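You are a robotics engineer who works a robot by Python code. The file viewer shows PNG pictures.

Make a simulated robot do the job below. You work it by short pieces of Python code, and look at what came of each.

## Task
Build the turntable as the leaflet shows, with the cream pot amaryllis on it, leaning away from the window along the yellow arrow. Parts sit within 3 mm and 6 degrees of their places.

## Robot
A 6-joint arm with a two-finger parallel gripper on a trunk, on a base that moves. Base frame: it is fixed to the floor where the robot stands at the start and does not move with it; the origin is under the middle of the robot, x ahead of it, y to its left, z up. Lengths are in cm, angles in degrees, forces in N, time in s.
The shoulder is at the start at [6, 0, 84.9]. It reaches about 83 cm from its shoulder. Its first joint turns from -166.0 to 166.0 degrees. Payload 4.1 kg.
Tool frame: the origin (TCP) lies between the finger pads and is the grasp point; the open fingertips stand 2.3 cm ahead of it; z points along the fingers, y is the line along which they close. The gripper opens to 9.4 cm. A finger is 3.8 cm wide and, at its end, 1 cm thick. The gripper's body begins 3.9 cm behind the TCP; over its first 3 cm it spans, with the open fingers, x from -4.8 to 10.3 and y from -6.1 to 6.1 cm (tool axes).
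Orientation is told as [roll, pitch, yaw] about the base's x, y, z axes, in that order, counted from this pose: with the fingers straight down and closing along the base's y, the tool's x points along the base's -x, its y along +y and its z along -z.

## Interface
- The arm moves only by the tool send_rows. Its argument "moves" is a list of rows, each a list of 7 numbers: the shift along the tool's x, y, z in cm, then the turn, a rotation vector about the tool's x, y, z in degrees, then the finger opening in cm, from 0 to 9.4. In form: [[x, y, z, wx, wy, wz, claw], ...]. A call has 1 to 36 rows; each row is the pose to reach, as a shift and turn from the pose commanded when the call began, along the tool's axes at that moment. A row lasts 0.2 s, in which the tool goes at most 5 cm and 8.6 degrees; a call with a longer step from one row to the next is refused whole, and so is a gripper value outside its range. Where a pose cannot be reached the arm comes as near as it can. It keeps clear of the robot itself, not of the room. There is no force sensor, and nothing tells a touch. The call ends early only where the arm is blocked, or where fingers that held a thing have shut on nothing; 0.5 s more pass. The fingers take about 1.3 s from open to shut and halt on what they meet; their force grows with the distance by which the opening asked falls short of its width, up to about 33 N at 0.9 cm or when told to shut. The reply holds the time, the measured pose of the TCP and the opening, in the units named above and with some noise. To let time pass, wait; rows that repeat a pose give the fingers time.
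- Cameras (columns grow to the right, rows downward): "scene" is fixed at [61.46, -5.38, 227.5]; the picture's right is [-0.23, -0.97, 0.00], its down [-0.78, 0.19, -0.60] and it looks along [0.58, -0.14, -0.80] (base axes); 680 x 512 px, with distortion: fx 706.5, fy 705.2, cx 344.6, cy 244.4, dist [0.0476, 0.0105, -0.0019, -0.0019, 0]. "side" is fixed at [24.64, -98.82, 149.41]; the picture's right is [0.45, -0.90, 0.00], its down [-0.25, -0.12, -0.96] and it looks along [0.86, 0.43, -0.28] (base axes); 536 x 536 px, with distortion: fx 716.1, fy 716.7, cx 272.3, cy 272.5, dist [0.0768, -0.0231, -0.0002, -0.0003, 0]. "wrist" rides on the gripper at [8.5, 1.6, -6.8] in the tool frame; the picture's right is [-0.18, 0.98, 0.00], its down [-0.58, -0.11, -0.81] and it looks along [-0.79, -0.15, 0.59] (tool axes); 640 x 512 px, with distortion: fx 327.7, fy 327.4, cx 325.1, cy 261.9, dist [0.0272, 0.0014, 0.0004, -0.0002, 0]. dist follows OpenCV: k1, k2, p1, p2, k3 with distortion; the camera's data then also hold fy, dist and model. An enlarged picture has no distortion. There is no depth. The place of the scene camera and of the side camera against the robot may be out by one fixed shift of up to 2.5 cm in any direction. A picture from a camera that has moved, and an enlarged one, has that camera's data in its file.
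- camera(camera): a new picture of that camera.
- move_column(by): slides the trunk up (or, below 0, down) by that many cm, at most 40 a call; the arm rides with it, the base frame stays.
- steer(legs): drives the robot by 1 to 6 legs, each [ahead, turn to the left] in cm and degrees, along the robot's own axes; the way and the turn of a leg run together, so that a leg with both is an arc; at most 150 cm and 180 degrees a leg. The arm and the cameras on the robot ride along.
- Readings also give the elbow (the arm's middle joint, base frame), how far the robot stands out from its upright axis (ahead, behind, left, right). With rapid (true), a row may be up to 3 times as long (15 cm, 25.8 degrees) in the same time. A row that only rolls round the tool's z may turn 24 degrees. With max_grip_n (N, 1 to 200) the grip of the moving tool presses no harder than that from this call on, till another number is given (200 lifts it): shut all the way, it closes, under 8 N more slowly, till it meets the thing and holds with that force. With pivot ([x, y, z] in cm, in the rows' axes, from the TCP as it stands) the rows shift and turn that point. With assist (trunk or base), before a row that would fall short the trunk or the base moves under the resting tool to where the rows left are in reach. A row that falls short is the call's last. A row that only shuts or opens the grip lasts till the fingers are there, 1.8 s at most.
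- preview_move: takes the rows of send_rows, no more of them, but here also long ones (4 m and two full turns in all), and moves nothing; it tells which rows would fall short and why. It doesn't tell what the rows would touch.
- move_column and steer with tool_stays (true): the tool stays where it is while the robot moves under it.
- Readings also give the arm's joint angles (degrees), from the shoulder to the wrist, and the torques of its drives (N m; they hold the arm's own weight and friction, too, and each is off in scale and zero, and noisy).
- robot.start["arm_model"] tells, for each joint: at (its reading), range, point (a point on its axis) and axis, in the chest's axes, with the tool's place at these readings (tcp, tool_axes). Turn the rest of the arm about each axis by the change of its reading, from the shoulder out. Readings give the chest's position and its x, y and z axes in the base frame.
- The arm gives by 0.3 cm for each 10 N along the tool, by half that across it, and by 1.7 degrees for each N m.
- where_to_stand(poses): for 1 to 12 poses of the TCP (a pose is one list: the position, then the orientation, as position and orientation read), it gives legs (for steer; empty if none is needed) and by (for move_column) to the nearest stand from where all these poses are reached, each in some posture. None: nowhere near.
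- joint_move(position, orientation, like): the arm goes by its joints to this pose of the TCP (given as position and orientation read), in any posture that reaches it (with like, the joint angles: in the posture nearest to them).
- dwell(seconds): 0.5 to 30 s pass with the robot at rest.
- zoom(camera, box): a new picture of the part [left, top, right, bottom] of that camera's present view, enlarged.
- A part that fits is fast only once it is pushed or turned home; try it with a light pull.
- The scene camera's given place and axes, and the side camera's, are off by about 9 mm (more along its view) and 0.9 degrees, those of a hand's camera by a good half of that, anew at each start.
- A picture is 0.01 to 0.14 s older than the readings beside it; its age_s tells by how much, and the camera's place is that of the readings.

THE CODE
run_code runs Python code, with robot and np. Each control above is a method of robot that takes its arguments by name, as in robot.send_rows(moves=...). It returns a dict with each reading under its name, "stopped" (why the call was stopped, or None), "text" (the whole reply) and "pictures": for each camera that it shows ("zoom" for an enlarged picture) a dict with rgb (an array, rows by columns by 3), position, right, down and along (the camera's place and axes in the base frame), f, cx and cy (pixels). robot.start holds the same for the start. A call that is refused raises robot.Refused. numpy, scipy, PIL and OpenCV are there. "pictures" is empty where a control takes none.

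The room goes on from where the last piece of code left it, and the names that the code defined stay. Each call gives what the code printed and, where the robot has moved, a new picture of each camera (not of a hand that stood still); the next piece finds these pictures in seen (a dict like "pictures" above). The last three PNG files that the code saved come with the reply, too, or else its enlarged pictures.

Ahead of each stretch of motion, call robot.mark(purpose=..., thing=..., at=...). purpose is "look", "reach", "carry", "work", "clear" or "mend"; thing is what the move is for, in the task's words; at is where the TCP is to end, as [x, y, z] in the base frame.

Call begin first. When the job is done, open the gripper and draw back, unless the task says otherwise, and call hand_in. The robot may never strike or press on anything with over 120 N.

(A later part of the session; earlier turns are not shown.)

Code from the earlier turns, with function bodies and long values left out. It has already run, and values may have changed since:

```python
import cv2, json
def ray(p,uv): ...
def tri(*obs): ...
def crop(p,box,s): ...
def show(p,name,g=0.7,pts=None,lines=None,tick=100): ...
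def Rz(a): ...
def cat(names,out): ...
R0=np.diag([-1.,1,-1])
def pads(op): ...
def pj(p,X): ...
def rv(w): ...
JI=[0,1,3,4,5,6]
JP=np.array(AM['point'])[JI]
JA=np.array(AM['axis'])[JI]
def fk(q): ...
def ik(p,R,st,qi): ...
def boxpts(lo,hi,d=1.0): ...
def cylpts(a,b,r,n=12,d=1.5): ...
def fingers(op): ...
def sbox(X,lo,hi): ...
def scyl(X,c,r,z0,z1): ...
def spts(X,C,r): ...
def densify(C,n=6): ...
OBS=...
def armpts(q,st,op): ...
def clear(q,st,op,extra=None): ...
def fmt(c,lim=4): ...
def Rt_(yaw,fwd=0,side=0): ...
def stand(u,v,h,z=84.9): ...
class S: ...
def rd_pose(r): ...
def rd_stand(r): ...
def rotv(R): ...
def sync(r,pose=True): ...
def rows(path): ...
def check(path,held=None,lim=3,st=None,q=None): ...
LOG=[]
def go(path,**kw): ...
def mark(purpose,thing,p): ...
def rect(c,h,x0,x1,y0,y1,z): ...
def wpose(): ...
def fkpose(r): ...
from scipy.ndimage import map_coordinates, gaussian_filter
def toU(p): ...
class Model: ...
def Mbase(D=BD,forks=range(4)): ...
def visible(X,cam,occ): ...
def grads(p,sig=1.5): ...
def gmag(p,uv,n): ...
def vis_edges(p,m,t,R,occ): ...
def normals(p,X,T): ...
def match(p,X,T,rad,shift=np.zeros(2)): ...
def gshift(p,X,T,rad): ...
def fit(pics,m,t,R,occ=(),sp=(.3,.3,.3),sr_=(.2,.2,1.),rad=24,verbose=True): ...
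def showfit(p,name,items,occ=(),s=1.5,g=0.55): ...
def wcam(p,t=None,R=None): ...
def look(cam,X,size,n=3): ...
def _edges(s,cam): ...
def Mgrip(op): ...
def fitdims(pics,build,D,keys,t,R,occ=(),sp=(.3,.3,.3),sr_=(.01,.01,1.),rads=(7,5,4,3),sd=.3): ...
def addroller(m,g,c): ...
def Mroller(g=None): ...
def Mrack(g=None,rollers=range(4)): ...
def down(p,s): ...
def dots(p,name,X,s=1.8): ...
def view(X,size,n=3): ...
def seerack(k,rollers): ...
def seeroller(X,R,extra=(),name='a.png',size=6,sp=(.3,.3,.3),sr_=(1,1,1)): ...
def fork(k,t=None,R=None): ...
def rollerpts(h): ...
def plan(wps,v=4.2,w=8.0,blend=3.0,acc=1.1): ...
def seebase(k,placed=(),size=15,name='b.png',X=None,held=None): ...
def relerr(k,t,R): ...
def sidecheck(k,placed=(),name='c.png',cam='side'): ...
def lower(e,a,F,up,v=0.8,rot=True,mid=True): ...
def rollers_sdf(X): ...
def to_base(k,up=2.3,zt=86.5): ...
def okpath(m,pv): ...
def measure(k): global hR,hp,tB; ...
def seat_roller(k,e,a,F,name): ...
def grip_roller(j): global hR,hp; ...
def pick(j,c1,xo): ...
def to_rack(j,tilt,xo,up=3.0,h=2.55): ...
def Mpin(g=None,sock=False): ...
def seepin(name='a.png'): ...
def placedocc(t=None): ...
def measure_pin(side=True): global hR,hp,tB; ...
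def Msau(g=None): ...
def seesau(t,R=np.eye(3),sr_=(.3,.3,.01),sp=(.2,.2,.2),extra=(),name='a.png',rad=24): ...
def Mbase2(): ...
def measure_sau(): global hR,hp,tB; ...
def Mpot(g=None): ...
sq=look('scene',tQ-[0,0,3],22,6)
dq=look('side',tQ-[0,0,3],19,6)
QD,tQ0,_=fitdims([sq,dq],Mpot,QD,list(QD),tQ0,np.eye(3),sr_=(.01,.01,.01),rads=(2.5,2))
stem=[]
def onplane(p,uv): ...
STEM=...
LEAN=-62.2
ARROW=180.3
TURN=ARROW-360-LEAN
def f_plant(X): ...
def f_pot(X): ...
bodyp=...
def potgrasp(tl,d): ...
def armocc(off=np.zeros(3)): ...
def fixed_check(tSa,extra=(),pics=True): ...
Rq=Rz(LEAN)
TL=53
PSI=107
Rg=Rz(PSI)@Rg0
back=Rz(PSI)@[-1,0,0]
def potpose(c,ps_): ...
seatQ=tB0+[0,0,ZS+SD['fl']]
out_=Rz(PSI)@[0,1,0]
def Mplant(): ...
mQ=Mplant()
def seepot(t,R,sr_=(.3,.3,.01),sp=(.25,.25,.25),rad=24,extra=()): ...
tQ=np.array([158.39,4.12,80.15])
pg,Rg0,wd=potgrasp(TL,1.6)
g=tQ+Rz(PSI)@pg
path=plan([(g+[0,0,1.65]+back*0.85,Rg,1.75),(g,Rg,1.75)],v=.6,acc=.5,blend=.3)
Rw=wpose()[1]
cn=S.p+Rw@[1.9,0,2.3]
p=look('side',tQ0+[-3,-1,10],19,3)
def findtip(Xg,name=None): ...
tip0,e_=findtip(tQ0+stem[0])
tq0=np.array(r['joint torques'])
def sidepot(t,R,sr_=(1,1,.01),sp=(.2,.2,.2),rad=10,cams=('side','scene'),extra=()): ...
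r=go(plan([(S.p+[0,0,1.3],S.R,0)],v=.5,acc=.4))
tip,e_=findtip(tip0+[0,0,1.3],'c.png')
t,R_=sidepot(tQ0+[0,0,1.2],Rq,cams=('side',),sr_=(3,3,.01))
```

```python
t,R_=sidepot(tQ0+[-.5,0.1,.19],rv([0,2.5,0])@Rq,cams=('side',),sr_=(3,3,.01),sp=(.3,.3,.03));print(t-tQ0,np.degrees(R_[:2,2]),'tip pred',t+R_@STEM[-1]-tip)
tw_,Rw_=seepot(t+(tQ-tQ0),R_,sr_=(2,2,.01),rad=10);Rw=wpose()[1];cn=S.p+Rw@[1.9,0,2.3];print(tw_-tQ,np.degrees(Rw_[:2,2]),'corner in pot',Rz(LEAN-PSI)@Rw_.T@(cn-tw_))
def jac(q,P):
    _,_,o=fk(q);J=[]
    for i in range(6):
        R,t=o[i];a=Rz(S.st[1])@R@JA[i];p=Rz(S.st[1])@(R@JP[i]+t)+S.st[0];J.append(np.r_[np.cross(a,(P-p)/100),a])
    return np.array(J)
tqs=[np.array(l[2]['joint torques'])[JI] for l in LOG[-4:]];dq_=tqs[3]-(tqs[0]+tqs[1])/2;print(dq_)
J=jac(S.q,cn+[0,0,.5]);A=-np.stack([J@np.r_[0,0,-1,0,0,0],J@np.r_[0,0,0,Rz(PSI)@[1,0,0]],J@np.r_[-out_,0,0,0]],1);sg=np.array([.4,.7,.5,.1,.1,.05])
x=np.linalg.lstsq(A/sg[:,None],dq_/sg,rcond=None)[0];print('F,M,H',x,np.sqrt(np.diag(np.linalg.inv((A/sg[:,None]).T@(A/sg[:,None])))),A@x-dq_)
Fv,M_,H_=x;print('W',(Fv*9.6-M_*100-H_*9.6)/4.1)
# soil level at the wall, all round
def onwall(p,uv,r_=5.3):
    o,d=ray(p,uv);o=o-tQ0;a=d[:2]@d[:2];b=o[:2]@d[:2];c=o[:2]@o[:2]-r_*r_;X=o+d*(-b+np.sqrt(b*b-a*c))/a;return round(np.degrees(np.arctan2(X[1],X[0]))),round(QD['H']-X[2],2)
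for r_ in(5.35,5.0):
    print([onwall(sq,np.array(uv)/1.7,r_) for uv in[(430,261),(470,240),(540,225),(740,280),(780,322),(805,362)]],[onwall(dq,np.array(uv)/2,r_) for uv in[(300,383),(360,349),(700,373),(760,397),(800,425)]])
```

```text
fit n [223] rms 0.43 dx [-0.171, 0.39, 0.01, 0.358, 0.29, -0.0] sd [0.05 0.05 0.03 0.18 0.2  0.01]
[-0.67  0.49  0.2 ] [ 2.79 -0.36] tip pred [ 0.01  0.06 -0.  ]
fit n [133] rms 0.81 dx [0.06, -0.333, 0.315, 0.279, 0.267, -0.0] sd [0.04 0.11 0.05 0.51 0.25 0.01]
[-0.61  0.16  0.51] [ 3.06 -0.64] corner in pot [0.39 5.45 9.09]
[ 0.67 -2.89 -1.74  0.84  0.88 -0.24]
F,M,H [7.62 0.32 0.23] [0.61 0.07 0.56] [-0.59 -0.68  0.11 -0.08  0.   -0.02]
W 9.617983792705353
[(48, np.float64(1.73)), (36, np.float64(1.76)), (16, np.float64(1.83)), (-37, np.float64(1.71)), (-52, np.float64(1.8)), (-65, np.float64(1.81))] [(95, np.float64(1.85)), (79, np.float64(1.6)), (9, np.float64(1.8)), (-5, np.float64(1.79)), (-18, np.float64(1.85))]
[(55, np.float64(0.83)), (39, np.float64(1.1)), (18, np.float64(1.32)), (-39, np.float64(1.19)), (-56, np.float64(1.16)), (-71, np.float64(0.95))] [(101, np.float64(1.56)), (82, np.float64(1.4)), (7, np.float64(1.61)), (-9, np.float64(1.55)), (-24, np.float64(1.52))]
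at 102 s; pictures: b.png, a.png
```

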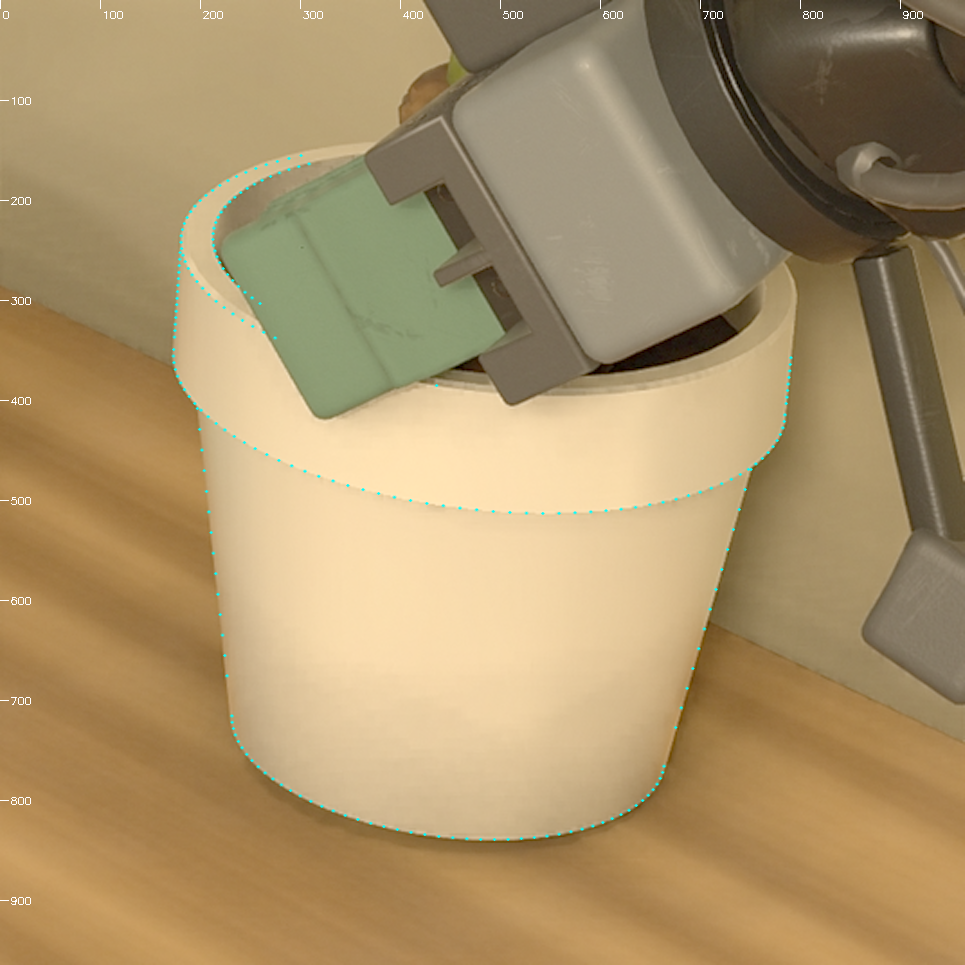

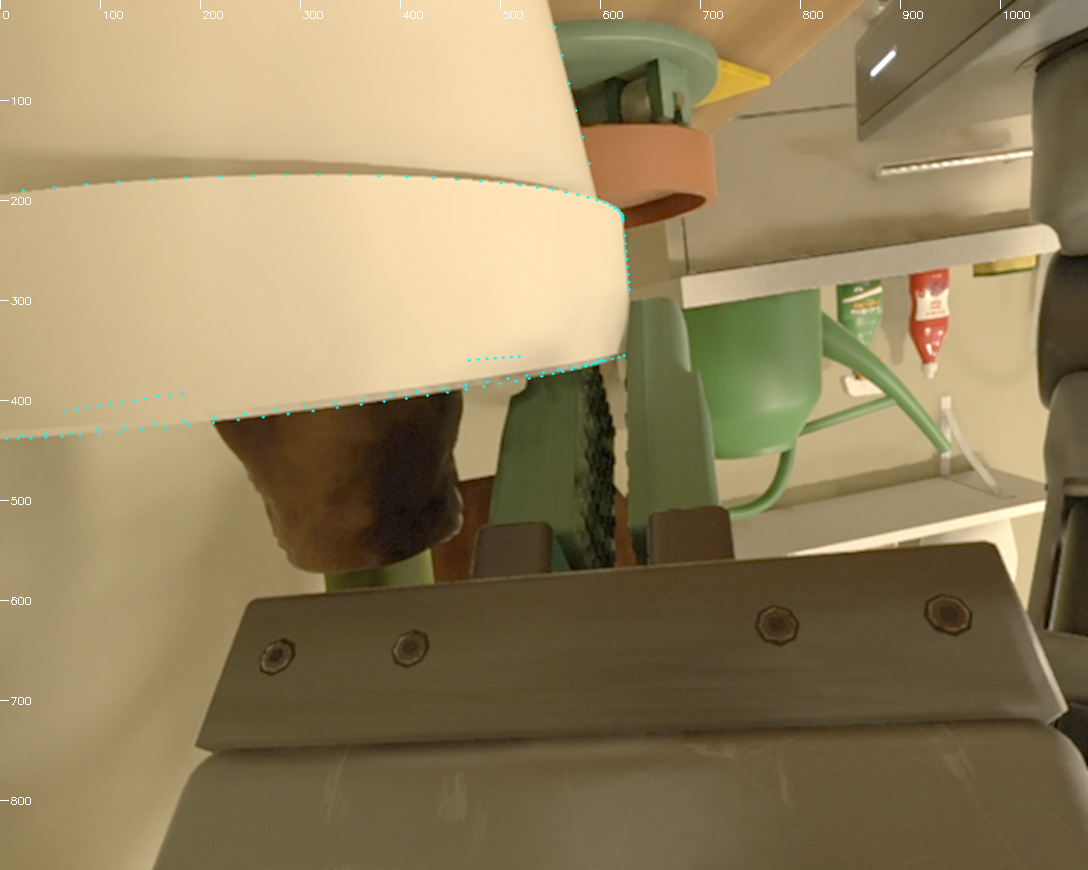

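```python
p=S.p+out_*0.4+[0,0,-0.72];mark('mend','cream pot amaryllis',p)
r=go(plan([(p,S.R,0)],v=.3,acc=.3))
tip,e_=findtip(tip0);print('tip moved',tip-tip0,e_)
t,R_=sidepot(tQ0+[-.6,0.5,.0],Rq,cams=('side',),sr_=(2,2,.01),sp=(.3,.3,.03));print(t-tQ0,np.degrees(R_[:2,2]),'tip pred',t+R_@STEM[-1]-tip)
assert np.abs(np.degrees(R_[:2,2])).max()<1.2
r=go([(S.p,S.R,1.9)])
tip,e_=findtip(tip0);print('tip moved',tip-tip0,e_)
t,R_=sidepot(t*[1,1,0]+[0,0,tQ0[2]],Rq,cams=('side',),sr_=(.05,.05,.01),sp=(.3,.3,.005));tQ1=t.copy();d=tip-t;LEAN1=np.degrees(np.arctan2(d[1],d[0]));print(t-tQ0,d,np.hypot(*d[:2]),LEAN1)
```

```text
t 103.4 stopped None at [152.63   2.23  92.17] err [-0.16  0.07 -0.02] [ 0.15 -0.14 -0.04] open 0.64 q [  54.    46.6   70.1   27.4  109.4 -149.3] chest [107.57  24.02  95.91] tq [0.68, -17.13, -0.12, -6.5, 0.49, -0.14, -0.06]
tip moved [-0.26 -0.16 -0.12] [0.02 0.02]
fit n [214] rms 0.46 dx [0.006, 0.035, 0.01, 0.865, 0.636, -0.0] sd [0.05 0.05 0.03 0.19 0.2  0.01]
[-0.59  0.54  0.01] [ 0.64 -0.87] tip pred [ 0.07  0.12 -0.06]
t 104.2 stopped None at [152.65   2.17  92.12] err [-0.14  0.01 -0.07] [ 0.24 -0.11  0.16] open 1.86 q [  54.    46.7   70.    27.4  109.4 -149.3] chest [107.6  24.   95.9] tq [-0.24, -17.82, -0.18, -5.6, 0.48, 0.8, -0.02]
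tip moved [-0.68  0.46  0.  ] [0. 0.]
fit n [211] rms 0.47 dx [-0.118, -0.092, 0.0, -0.003, -0.006, -0.0] sd [0.02 0.02 0.   0.05 0.05 0.01]
[-0.71  0.44  0.  ] [ 4.37 -8.21 37.31] 9.300102014912412 -61.947759470228924
at 104 s; pictures: scene, wrist, side, b.png
```

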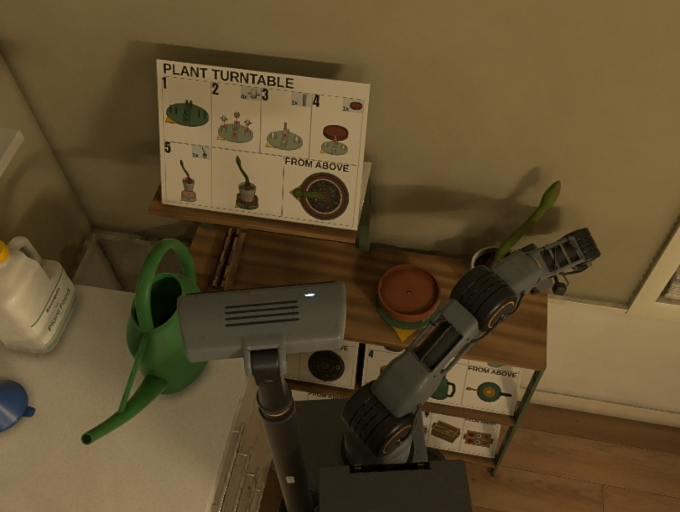

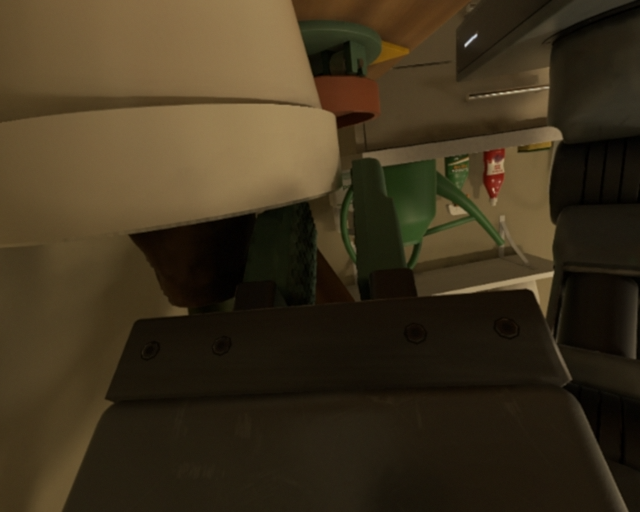

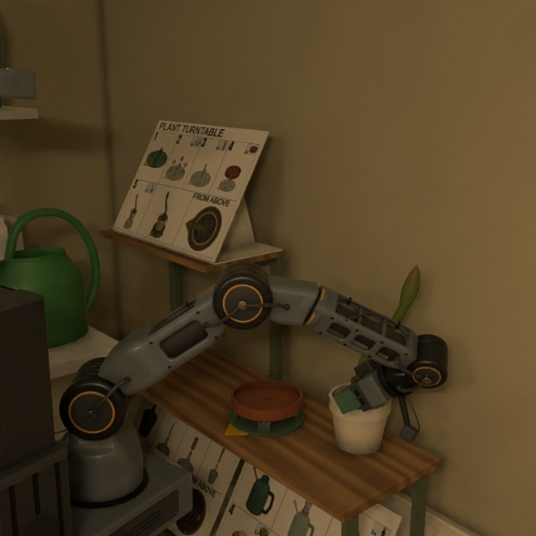

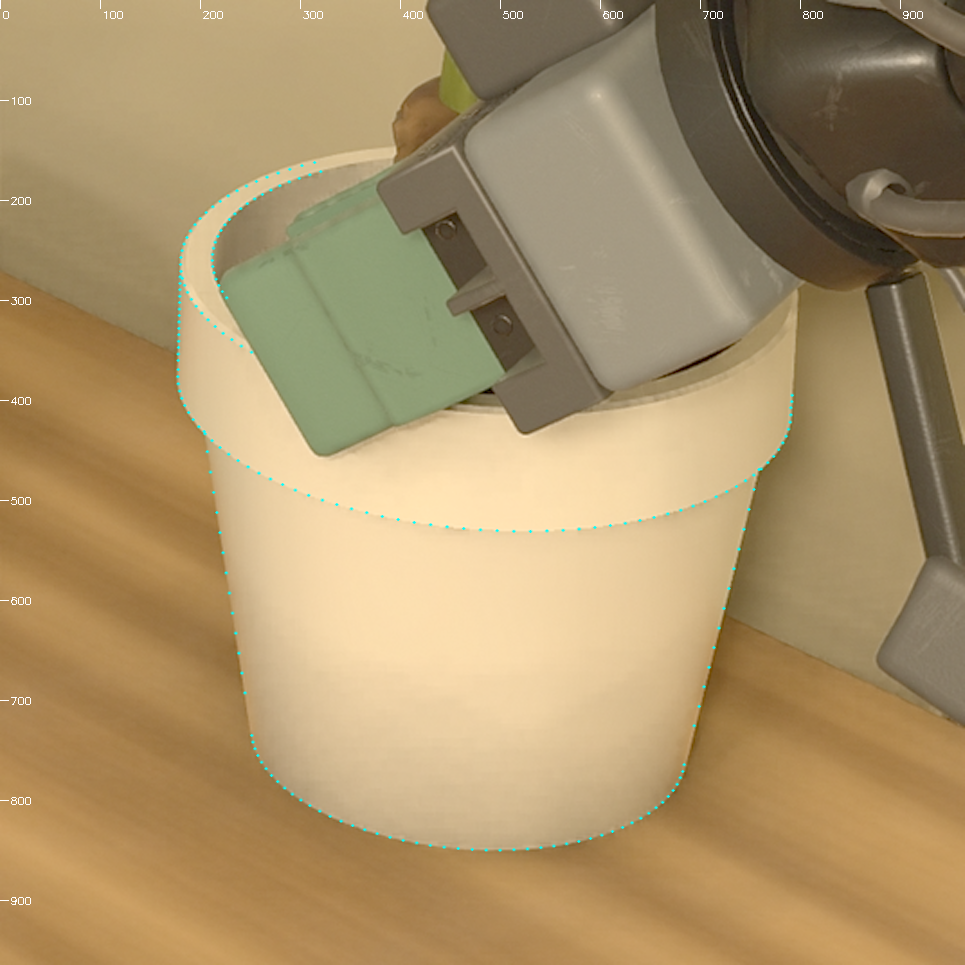

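```python
LEAN=-62.1;TURN=ARROW-360-LEAN;Rq=Rz(LEAN)
def rimgrasp(th_,d,flip=False):
    """tool pose with the pot axis at the origin and the rim gripped at +x"""
    a=np.radians(th_);w=0.963*np.cos(a)+d*np.sin(a);R=Rt_(-90,0,-th_);mid=np.array([5.97,0,QD['H']-d])-w/2*R[:,1]
    if flip:R=R@Rz(180)
    return mid-R@[0,0,2.3],R,w
def plantclear(q,st,c,Rp,op=1.1,skip=()):
    A=armpts(q,st,op);return {k:round(float(f_plant((X-c)@Rp).min()),1) for k,X in A.items() if k not in skip}
OBS.pop('plant');OBS.pop('pot')
for th_ in(6,10):
 for flip in(False,True):
  pg,Rg0,wd=rimgrasp(th_,1.9,flip)
  for a1 in(100,108,116,124):
    for dz in(0,-14):
        st=(S.st[0]+[0,0,dz],S.st[1]);out='';qi=np.array([35,20,80,0,80,10. if flip else -160.])
        for c,al in[(tQ1,a1-TURN),(seatQ+[0,0,1.8],a1),(seatQ,a1)]:
            qi,e_=ik(c+Rz(al)@pg,Rz(al)@Rg0,st,qi+[0,0,0,0,0,0 if c is tQ1 or c is seatQ else 150]);cc=clear(qi,st,1);cc.pop('saucer');pc=plantclear(qi,st,c,Rz(al-a1+ARROW))
            out+=f' | q7 {qi[5]:.0f}'+(f' ERR{e_:.1f}' if e_>.01 else '')+' '+fmt(cc,3)+f" stem f{pc['fore']} b{pc['body']} c{pc['cam']}"
        if not flip or dz==0: print(th_,flip,a1,dz,out)
```

```text
6 False 100 0  | q7 -165  stem f3.7 b0.2 c5.2 | q7 3 upper/fore:0.5 leaflet/fore:-0.3 stem f1.1 b0.2 c5.2 | q7 3 upper/fore:0.1 leaflet/fore:-0.3 stem f1.0 b0.2 c5.2
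6 False 100 -14  | q7 -162  stem f3.8 b0.2 c5.2 | q7 0 upper/fore:0.6 leaflet/fore:-0.2 stem f1.5 b0.2 c5.2 | q7 0 upper/fore:0.2 leaflet/fore:-0.2 stem f1.4 b0.2 c5.2
6 False 108 0  | q7 -172 ERR0.2  stem f2.7 b0.0 c4.6 | q7 -5 upper/fore:0.6 leaflet/fore:-0.0 stem f1.1 b0.2 c4.8 | q7 -5 upper/fore:0.4 leaflet/fore:-0.1 stem f1.1 b0.2 c4.8
6 False 108 -14  | q7 -171  stem f2.9 b0.2 c4.8 | q7 -8 upper/fore:0.8 leaflet/fore:0.1 stem f1.4 b0.2 c4.8 | q7 -8 upper/fore:0.5 leaflet/fore:0.0 stem f1.4 b0.2 c4.8
6 False 116 0  | q7 -172 ERR1.9  stem f2.0 b-0.9 c3.4 | q7 -14 upper/fore:1.0 leaflet/fore:0.4 stem f0.9 b-0.1 c4.4 | q7 -13 upper/fore:0.8 leaflet/fore:0.3 stem f0.9 b-0.1 c4.4
6 False 116 -14  | q7 -172 ERR1.7  stem f2.0 b-0.8 c3.7 | q7 -16 upper/fore:1.1 leaflet/fore:0.5 stem f1.2 b-0.1 c4.4 | q7 -16 upper/fore:0.9 leaflet/fore:0.5 stem f1.2 b-0.1 c4.4
6 False 124 0  | q7 -172 ERR3.6 wall/cam:2.3 stem f1.4 b-1.0 c2.2 | q7 -22 upper/fore:1.5 leaflet/fore:0.9 stem f0.4 b-0.3 c4.0 | q7 -22 upper/fore:1.4 leaflet/fore:0.9 stem f0.4 b-0.3 c4.0
6 False 124 -14  | q7 -172 ERR3.7 wall/cam:2.6 stem f1.2 b-0.9 c2.6 | q7 -25 upper/fore:1.7 leaflet/fore:1.0 stem f0.5 b-0.3 c4.0 | q7 -25 upper/fore:1.5 leaflet/fore:1.0 stem f0.5 b-0.3 c4.0
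6 True 100 0  | q7 15  stem f3.7 b0.2 c5.8 | q7 172 ERR2.2 upper/fore:2.7 leaflet/fore:2.2 stem f-0.6 b-0.9 c4.9 | q7 172 ERR2.2 upper/fore:2.7 leaflet/fore:2.3 stem f-0.6 b-0.9 c4.9
6 True 108 0  | q7 7  stem f2.8 b0.2 c5.7 | q7 172 ERR0.5 upper/fore:1.2 leaflet/fore:0.6 stem f0.7 b-0.2 c5.4 | q7 172 ERR0.6 upper/fore:1.1 leaflet/fore:0.7 stem f0.6 b-0.3 c5.4
6 True 116 0  | q7 -1  stem f1.9 b-0.1 c5.5 | q7 166 upper/fore:1.0 leaflet/fore:0.4 stem f0.9 b-0.1 c5.5 | q7 167 upper/fore:0.8 leaflet/fore:0.3 stem f0.9 b-0.1 c5.5
6 True 124 0  | q7 -9  stem f1.0 b-0.3 c5.3 | q7 158 upper/fore:1.5 leaflet/fore:0.9 stem f0.4 b-0.3 c5.3 | q7 158 upper/fore:1.3 leaflet/fore:0.9 stem f0.4 b-0.3 c5.3
10 False 100 0  | q7 -169  stem f4.3 b0.6 c5.9 | q7 7 upper/fore:-0.7 leaflet/fore:-1.8 stem f2.0 b0.6 c5.9 | q7 8 upper/fore:-0.8 leaflet/fore:-1.8 stem f1.9 b0.6 c5.9
10 False 100 -14  | q7 -165  stem f4.4 b0.6 c5.9 | q7 3 upper/fore:-0.6 leaflet/fore:-1.7 stem f2.7 b0.6 c5.9 | q7 3 upper/fore:-0.7 leaflet/fore:-1.7 stem f2.6 b0.6 c5.9
10 False 108 0  | q7 -172 ERR1.1  stem f3.0 b0.2 c5.0 | q7 -1 upper/fore:-0.4 leaflet/fore:-1.5 stem f2.1 b0.6 c5.6 | q7 -0 upper/fore:-0.8 leaflet/fore:-1.5 stem f1.9 b0.6 c5.6
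10 False 108 -14  | q7 -172 ERR0.3  stem f3.4 b0.5 c5.4 | q7 -5 upper/fore:-0.3 leaflet/fore:-1.4 stem f2.6 b0.6 c5.6 | q7 -5 upper/fore:-0.7 leaflet/fore:-1.4 stem f2.6 b0.6 c5.6
10 False 116 0  | q7 -172 ERR2.8  stem f2.0 b-0.8 c3.7 | q7 -9 upper/fore:-0.1 leaflet/fore:-1.0 stem f2.0 b0.6 c5.1 | q7 -8 upper/fore:-0.6 leaflet/fore:-1.1 stem f1.9 b0.6 c5.1
10 False 116 -14  | q7 -172 ERR2.2  stem f2.0 b-0.4 c4.2 | q7 -14 upper/fore:0.0 leaflet/fore:-0.9 stem f2.1 b0.6 c5.1 | q7 -13 upper/fore:-0.4 leaflet/fore:-0.9 stem f2.1 b0.6 c5.1
10 False 124 0  | q7 -172 ERR4.4 wall/cam:2.6 stem f1.3 b-0.9 c2.6 | q7 -18 upper/fore:0.3 leaflet/fore:-0.4 stem f1.3 b0.3 c4.7 | q7 -17 upper/fore:0.1 leaflet/fore:-0.4 stem f1.3 b0.3 c4.7
10 False 124 -14  | q7 -172 ERR4.2 wall/cam:2.8 stem f1.0 b-1.0 c3.1 | q7 -22 upper/fore:0.5 leaflet/fore:-0.2 stem f1.4 b0.3 c4.7 | q7 -22 upper/fore:0.3 leaflet/fore:-0.3 stem f1.4 b0.3 c4.7
10 True 100 0  | q7 11  stem f4.3 b0.6 c6.4 | q7 172 ERR3.0 upper/fore:2.3 leaflet/fore:1.7 stem f-0.2 b-0.9 c5.1 | q7 172 ERR3.1 upper/fore:2.2 leaflet/fore:1.8 stem f-0.2 b-0.9 c5.1
10 True 108 0  | q7 3  stem f3.4 b0.6 c6.3 | q7 172 ERR1.4 upper/fore:0.8 leaflet/fore:0.1 stem f1.0 b-0.2 c5.6 | q7 172 ERR1.5 upper/fore:0.6 leaflet/fore:0.2 stem f0.9 b-0.2 c5.6
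10 True 116 0  | q7 -5  stem f2.6 b0.6 c6.1 | q7 171 upper/fore:-0.1 leaflet/fore:-1.1 stem f2.0 b0.6 c6.1 | q7 172 upper/fore:-0.6 leaflet/fore:-1.1 stem f1.9 b0.6 c6.1
10 True 124 0  | q7 -13  stem f1.8 b0.3 c5.9 | q7 162 upper/fore:0.3 leaflet/fore:-0.4 stem f1.3 b0.3 c5.9 | q7 163 upper/fore:0.1 leaflet/fore:-0.4 stem f1.3 b0.3 c5.9
at 104 s; pictures: none, as the robot has not moved
```

```python
def rimpose(tl,th_,d,out=0.0):
    """pot axis at origin, rim at +x; tl tangential lean, th_ outward lean, d depth of the pad's low corner"""
    R=Rz(-90)@rv([-th_,0,0])@rv([0,-tl,0])@R0;a=np.radians(max(tl,1e-3))
    fw=min(d/np.tan(a),3.8/np.cos(a)-d*np.tan(a));bk=d*np.tan(a);ri=np.sqrt(5.356**2-((fw+bk)/2)**2)
    corner=np.array([(ri+5.97)/2-d*np.tan(np.radians(th_))/2+out,-(bk-fw)/2,QD['H']-d]);return corner-R@[1.9,0,2.3],R
def at(c,al,pr,op): return (c+Rz(al)@pr[0],Rz(al)@pr[1],op)
tQ=tQ1+[0.27,-0.2,0.0];OBS['plant']=lambda X:f_plant((X-tQ)@Rq);OBS['pot']=lambda X:f_pot((X-tQ)@Rq)
AL=197
print('now',Rz(-AL)@(S.p-tQ),rimpose(53,0,1.05)[0])
wps=[at(tQ,AL,rimpose(*a_),2.0) for a_ in[(50,5,0.9,.1),(42,10,0.8,.2),(30,11,0.8,.2),(20,11,0.8,.2),(10,11,0.9,.2),(0,10,1.1,.15)]]
path=plan(wps,blend=.4,v=1.5,w=6.5,acc=.8);m=check(path,lim=4);pv=robot.preview_move(moves=rows(path))['text'];print(pv)
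for p,R,o in path: print(p,round(f_plant((bodyp@R.T+p-tQ)@Rq).min(),2),round(f_plant((fingers(o)@R.T+p-tQ)@Rq).min(),2),round(f_pot((fingers(o)@R.T+p-tQ)@Rq).min(),2))
```

```text
now [ 5.37  0.81 12.03] [ 5.61  0.39 12.01]
13 rows; ikerr 0.0 qmin [  47.   17.   71.   10.   50. -159.] qmax [  55.   46.  107.   28.  109. -146.] plant/fing@0:0.8 pot/fing@8:0.2
every row is in reach
[152.69   2.2   92.21] 0.82 0.77 0.4
[152.4    2.3   92.27] 0.8 0.91 0.52
[152.06   2.4   92.35] 1.0 1.06 0.37
[151.82   2.46  92.41] 1.36 1.15 0.35
[151.7    2.55  92.42] 1.49 1.18 0.35
[151.66   2.65  92.39] 1.49 1.19 0.35
[151.67   2.7   92.34] 1.45 1.22 0.34
[151.73   2.67  92.23] 1.38 1.22 0.3
[151.86   2.54  92.06] 1.28 1.17 0.18
[151.95   2.55  91.83] 1.13 1.07 0.2
[151.98   2.65  91.64] 1.03 0.99 0.24
[152.     2.74  91.51] 0.95 0.94 0.26
[152.     2.77  91.47] 0.93 0.92 0.27
at 104 s; pictures: scene, wrist, side
```

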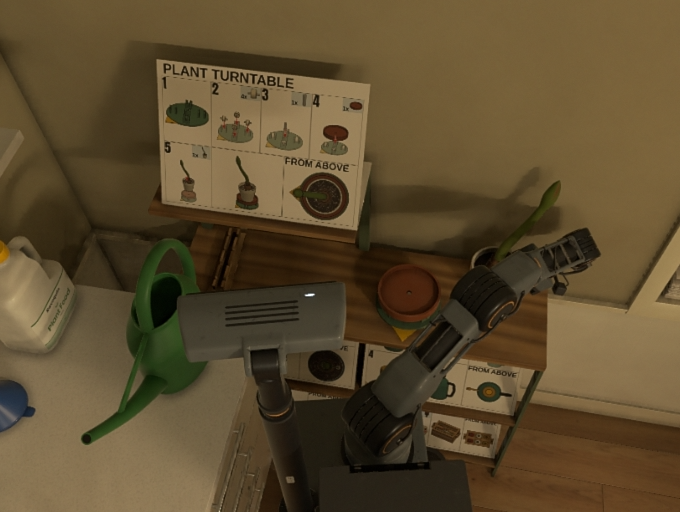

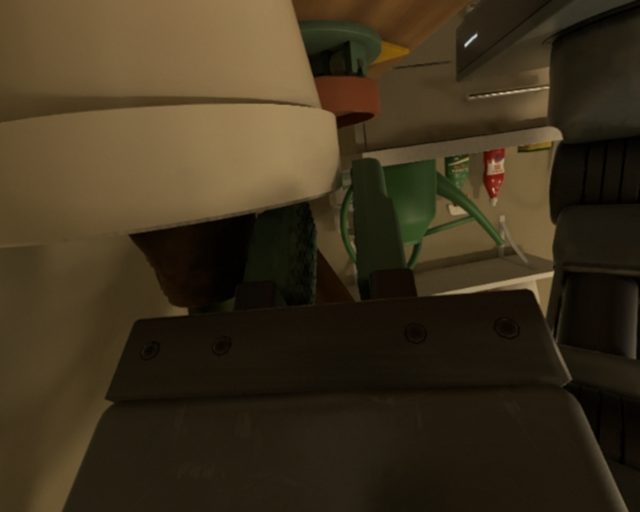

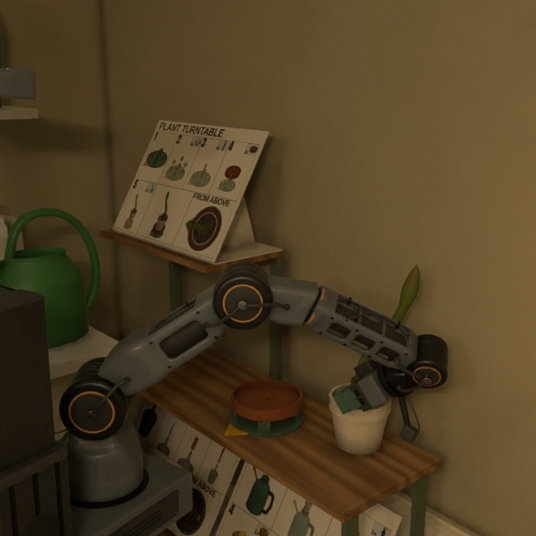

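```python
import inspect
from PIL import Image
for c in ['scene','side','wrist']:
    p=robot.camera(camera=c)['pictures'][c];Image.fromarray(np.asarray(p['rgb']).astype(np.uint8)).resize((int(p['rgb'].shape[1]*1.6),int(p['rgb'].shape[0]*1.6))).save(f'{c}.png')
print(QD, STEM)
```

```text
{'R': np.float64(5.970112577299953), 'Ri': np.float64(5.355631383420041), 'H': np.float64(10.15476223333701), 'hc': np.float64(7.641708454919707), 'Rc': np.float64(5.954459190432265), 'Rt': np.float64(5.592321774080162), 'Rb': np.float64(4.273406903287503), 'b': np.float64(0.10926634784481937)} [[ 0.03 -0.   13.83]
 [ 0.25 -0.   15.99]
 [ 0.96  0.   17.91]
 [ 2.54 -0.   20.49]
 [ 4.26 -0.   23.04]
 [ 5.94  0.   25.82]
 [ 7.38  0.   29.14]
 [ 7.93 -0.   30.77]
 [ 8.38 -0.   32.43]
 [ 8.86 -0.   34.89]
 [ 9.31 -0.   37.31]]
at 104 s; pictures: scene.png, side.png, wrist.png
```

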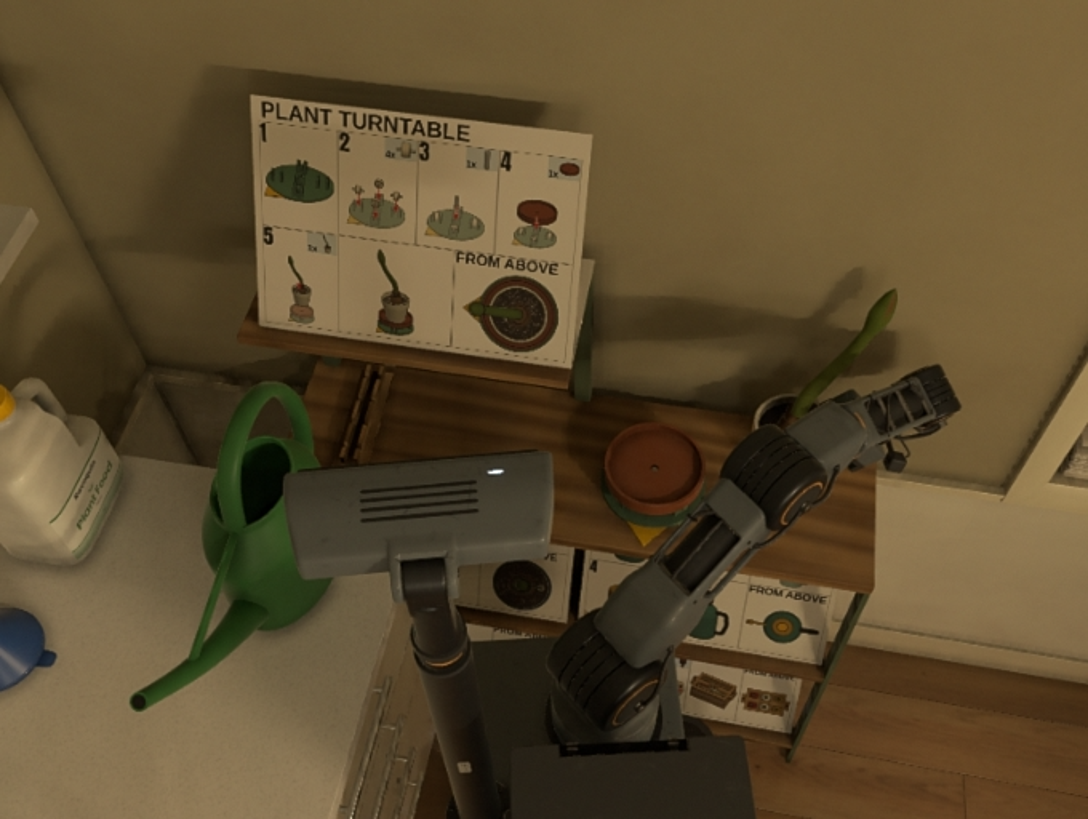

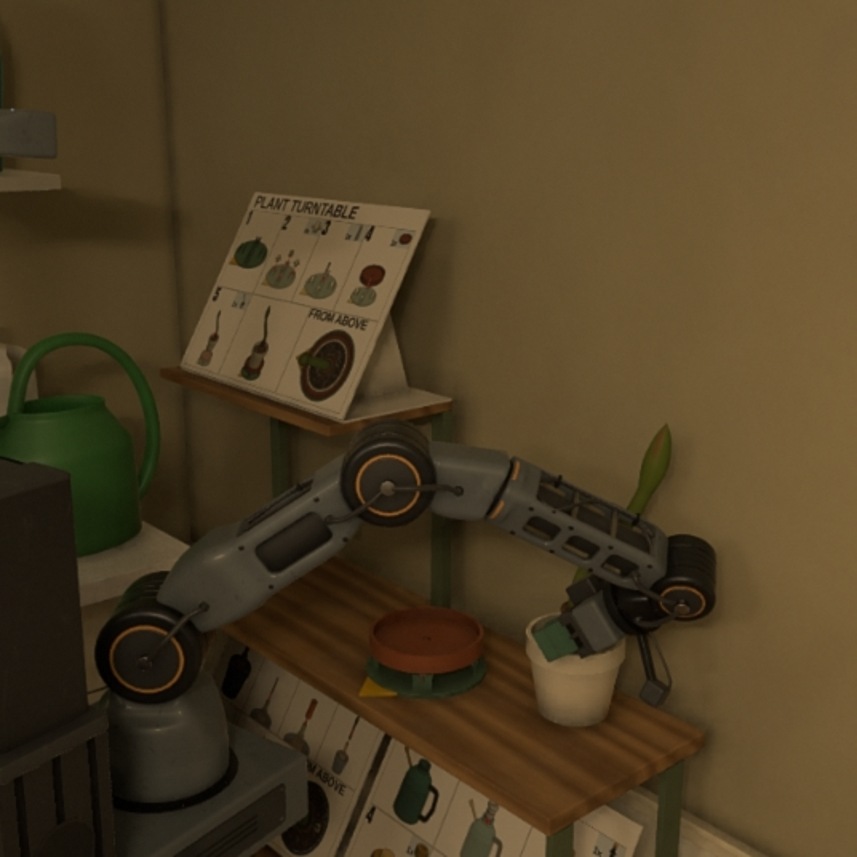

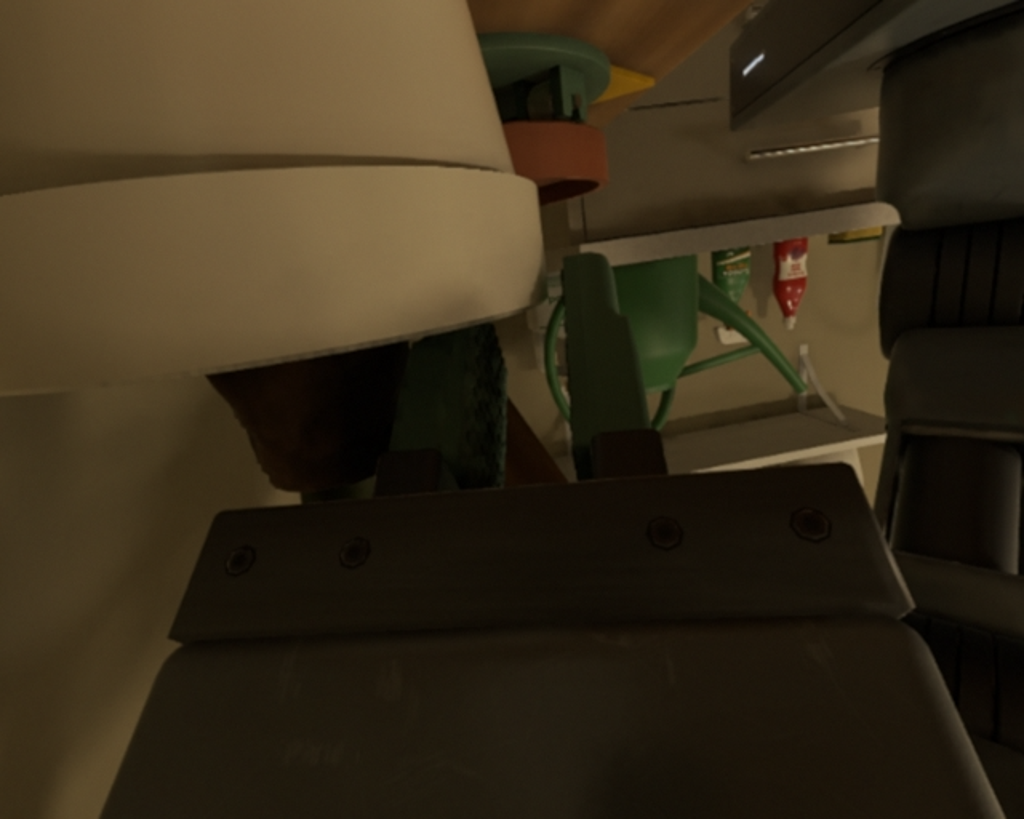

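```python
mark('mend','cream pot amaryllis',path[-1][0]); r=go(path)
tw,Rw_=seepot(tQ,Rq); print(tw,tw-tQ,np.degrees(Rw_[:2,2]))
ts,Rs_=sidepot(tQ1,Rq); print(ts,ts-tQ1,np.degrees(Rs_[:2,2]))
print(findtip(tQ1+Rq@STEM[-1]),tQ1+Rq@STEM[-1])
```

```text
t 107.0 stopped None at [151.87   2.75  91.48] err [-0.13 -0.02  0.01] [ 0.31 -0.32  0.  ] open 1.88 q [  47.4   17.2  106.7   10.7   50.2 -147. ] chest [107.6   24.01  95.89] tq [-0.05, -12.99, 0.07, -6.37, -0.07, 0.06, -0.05]
fit n [269] rms 0.48 dx [0.053, -0.151, -0.08, -0.213, -0.023, -0.0] sd [0.03 0.02 0.02 0.12 0.13 0.01]
[157.74   4.35  80.07] [ 0.05 -0.15 -0.08] [-0.02  0.21]
fit n [195, 88] rms 0.41 dx [-0.001, -0.019, 0.01, -0.051, -0.12, 0.0] sd [0.05 0.04 0.05 0.17 0.2  0.01]
[157.41   4.68  80.16] [-0.   -0.02  0.01] [-0.12  0.05]
(array([161.78,  -3.51, 117.45]), array([0.01, 0.01])) [161.77  -3.53 117.46]
at 107 s; pictures: scene, wrist, side, a.png, b.png
```

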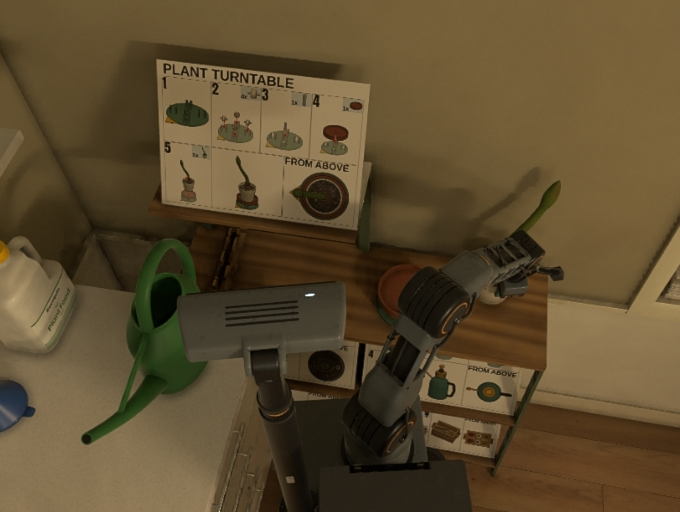

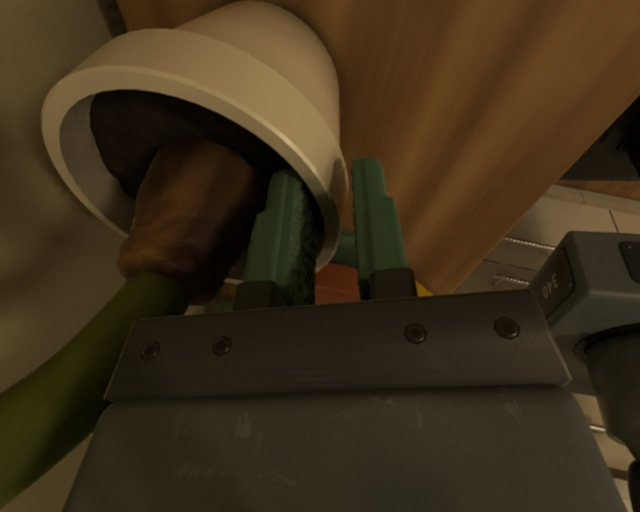

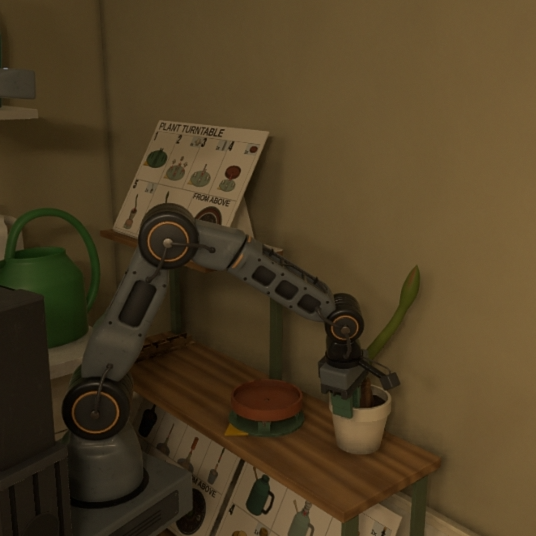

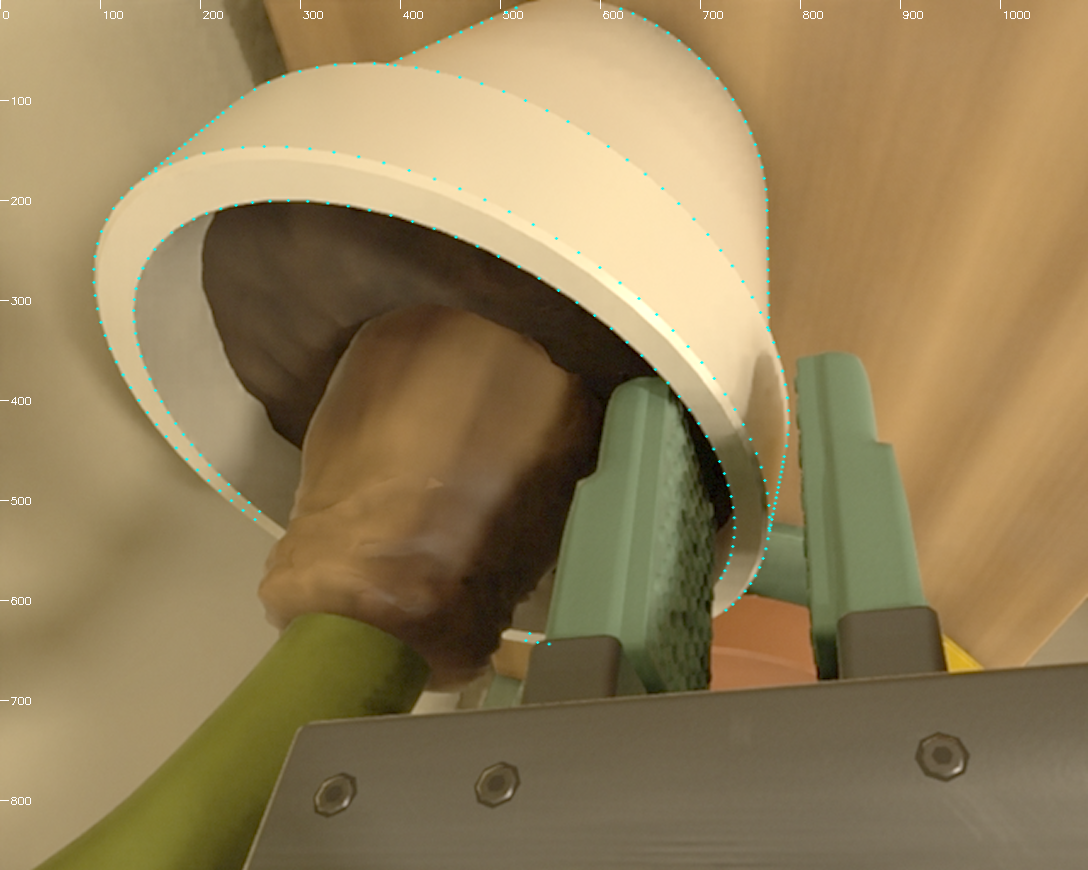

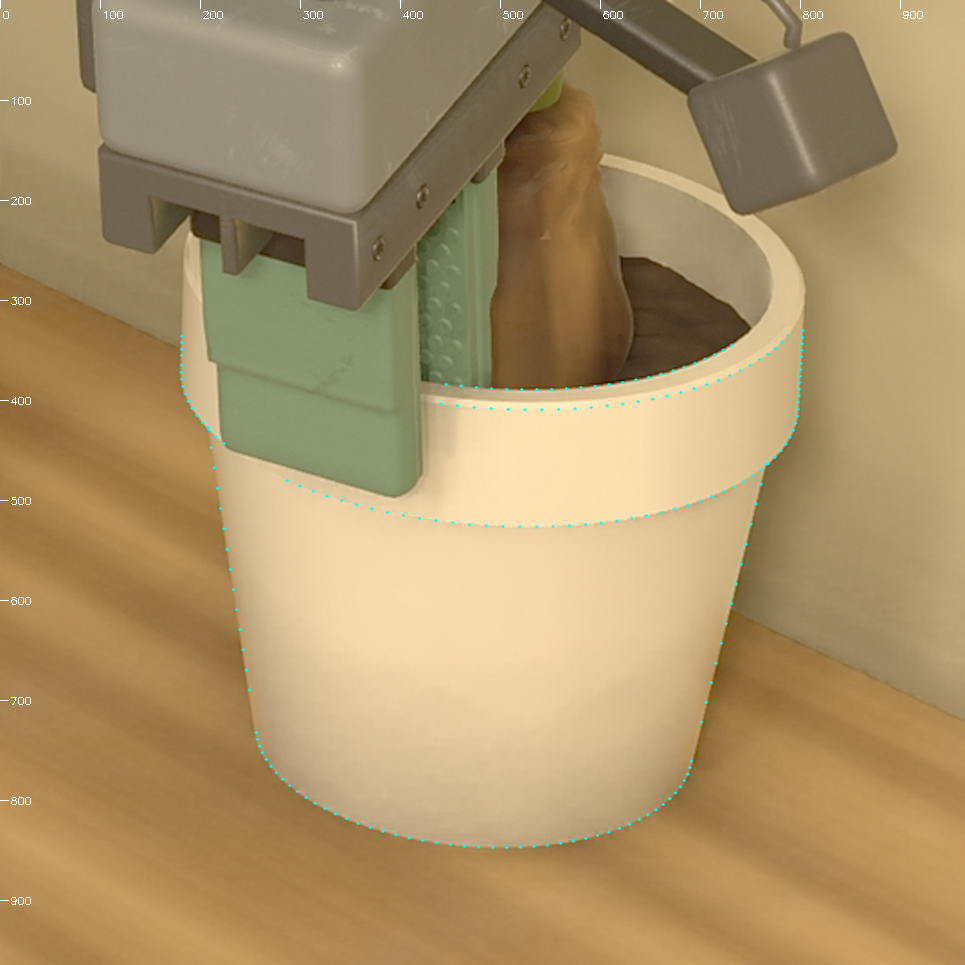

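```python
tG=tQ+[.02,-.07,-.04]
for th_ in (4,6,8):
    g=at(tG,197,rimgrasp(th_,1.95),1.7);q,e=ik(g[0],g[1],S.st,S.q)
    print(th_,g[0],rimgrasp(th_,1.95)[2],q.round(0),plantclear(q,S.st,tG,Rq,1.7))
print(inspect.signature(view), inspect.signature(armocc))
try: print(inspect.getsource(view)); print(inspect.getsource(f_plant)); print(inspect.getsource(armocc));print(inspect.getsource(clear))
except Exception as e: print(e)
print(list(OBS))
```

```text
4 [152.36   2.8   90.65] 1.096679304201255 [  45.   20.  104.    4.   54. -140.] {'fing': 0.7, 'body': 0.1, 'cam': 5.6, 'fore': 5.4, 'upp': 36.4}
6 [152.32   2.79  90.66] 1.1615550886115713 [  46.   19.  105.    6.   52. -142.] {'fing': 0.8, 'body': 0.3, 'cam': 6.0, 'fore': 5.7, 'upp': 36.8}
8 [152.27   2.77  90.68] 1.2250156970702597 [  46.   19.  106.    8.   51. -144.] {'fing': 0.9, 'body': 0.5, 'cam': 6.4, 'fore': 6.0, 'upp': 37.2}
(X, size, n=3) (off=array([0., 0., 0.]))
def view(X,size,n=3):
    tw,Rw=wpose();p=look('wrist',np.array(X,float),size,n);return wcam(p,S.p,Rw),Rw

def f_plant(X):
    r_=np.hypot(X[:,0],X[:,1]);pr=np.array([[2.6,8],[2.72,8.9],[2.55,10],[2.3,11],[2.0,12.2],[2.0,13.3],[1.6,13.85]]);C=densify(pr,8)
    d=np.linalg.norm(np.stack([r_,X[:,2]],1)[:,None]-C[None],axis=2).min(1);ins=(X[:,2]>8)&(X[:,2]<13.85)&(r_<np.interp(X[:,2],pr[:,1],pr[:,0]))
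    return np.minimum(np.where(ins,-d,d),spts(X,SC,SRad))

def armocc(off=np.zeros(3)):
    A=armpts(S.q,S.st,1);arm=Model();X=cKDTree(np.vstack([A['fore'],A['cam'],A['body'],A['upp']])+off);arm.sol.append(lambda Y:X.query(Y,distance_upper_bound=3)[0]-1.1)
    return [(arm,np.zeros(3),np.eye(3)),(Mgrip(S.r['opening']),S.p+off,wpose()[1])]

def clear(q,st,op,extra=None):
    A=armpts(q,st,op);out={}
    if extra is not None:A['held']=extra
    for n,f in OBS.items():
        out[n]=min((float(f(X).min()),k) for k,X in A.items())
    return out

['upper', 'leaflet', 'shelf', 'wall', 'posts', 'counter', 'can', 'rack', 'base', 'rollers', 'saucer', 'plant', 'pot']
at 107 s; pictures: none, as the robot has not moved
```

```python
gU=at(tG,197,rimgrasp(7,1.95),1.6)
path=plan([gU],v=0.5,w=2)
print(len(path))
mark('reach','cream pot amaryllis',gU[0]); r=go(path)
tw,Rw_=seepot(tQ,Rq); print(tw,tw-tQ,np.degrees(Rw_[:2,2]))
ts,Rs_=sidepot(tQ1,Rq); print(ts,ts-tQ1,np.degrees(Rs_[:2,2]))
print(findtip(tQ1+Rq@STEM[-1]),tQ1+Rq@STEM[-1])
```

```text
3
t 108.1 stopped None at [152.13   2.71  90.83] err [-0.16 -0.07  0.16] [-0.1  -0.03 -0.2 ] open 1.6 q [  46.    18.9  105.2    6.9   51.4 -143.2] chest [107.57  24.01  95.91] tq [-0.32, -11.02, 0.2, -5.24, 0.01, -0.08, -0.1]
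fit n [263] rms 0.55 dx [0.04, -0.121, -0.243, 0.059, 0.062, -0.0] sd [0.03 0.02 0.02 0.12 0.13 0.01]
[157.72   4.38  79.91] [ 0.04 -0.12 -0.24] [ 0.06 -0.06]
fit n [183, 73] rms 0.41 dx [0.001, -0.003, 0.002, -0.053, -0.12, 0.0] sd [0.05 0.04 0.04 0.17 0.21 0.01]
[157.41   4.7   80.15] [ 0. -0.  0.] [-0.12  0.05]
(array([161.79,  -3.5 , 117.48]), array([0.02, 0.02])) [161.77  -3.53 117.46]
at 108 s; pictures: scene, wrist, side, a.png, b.png
```

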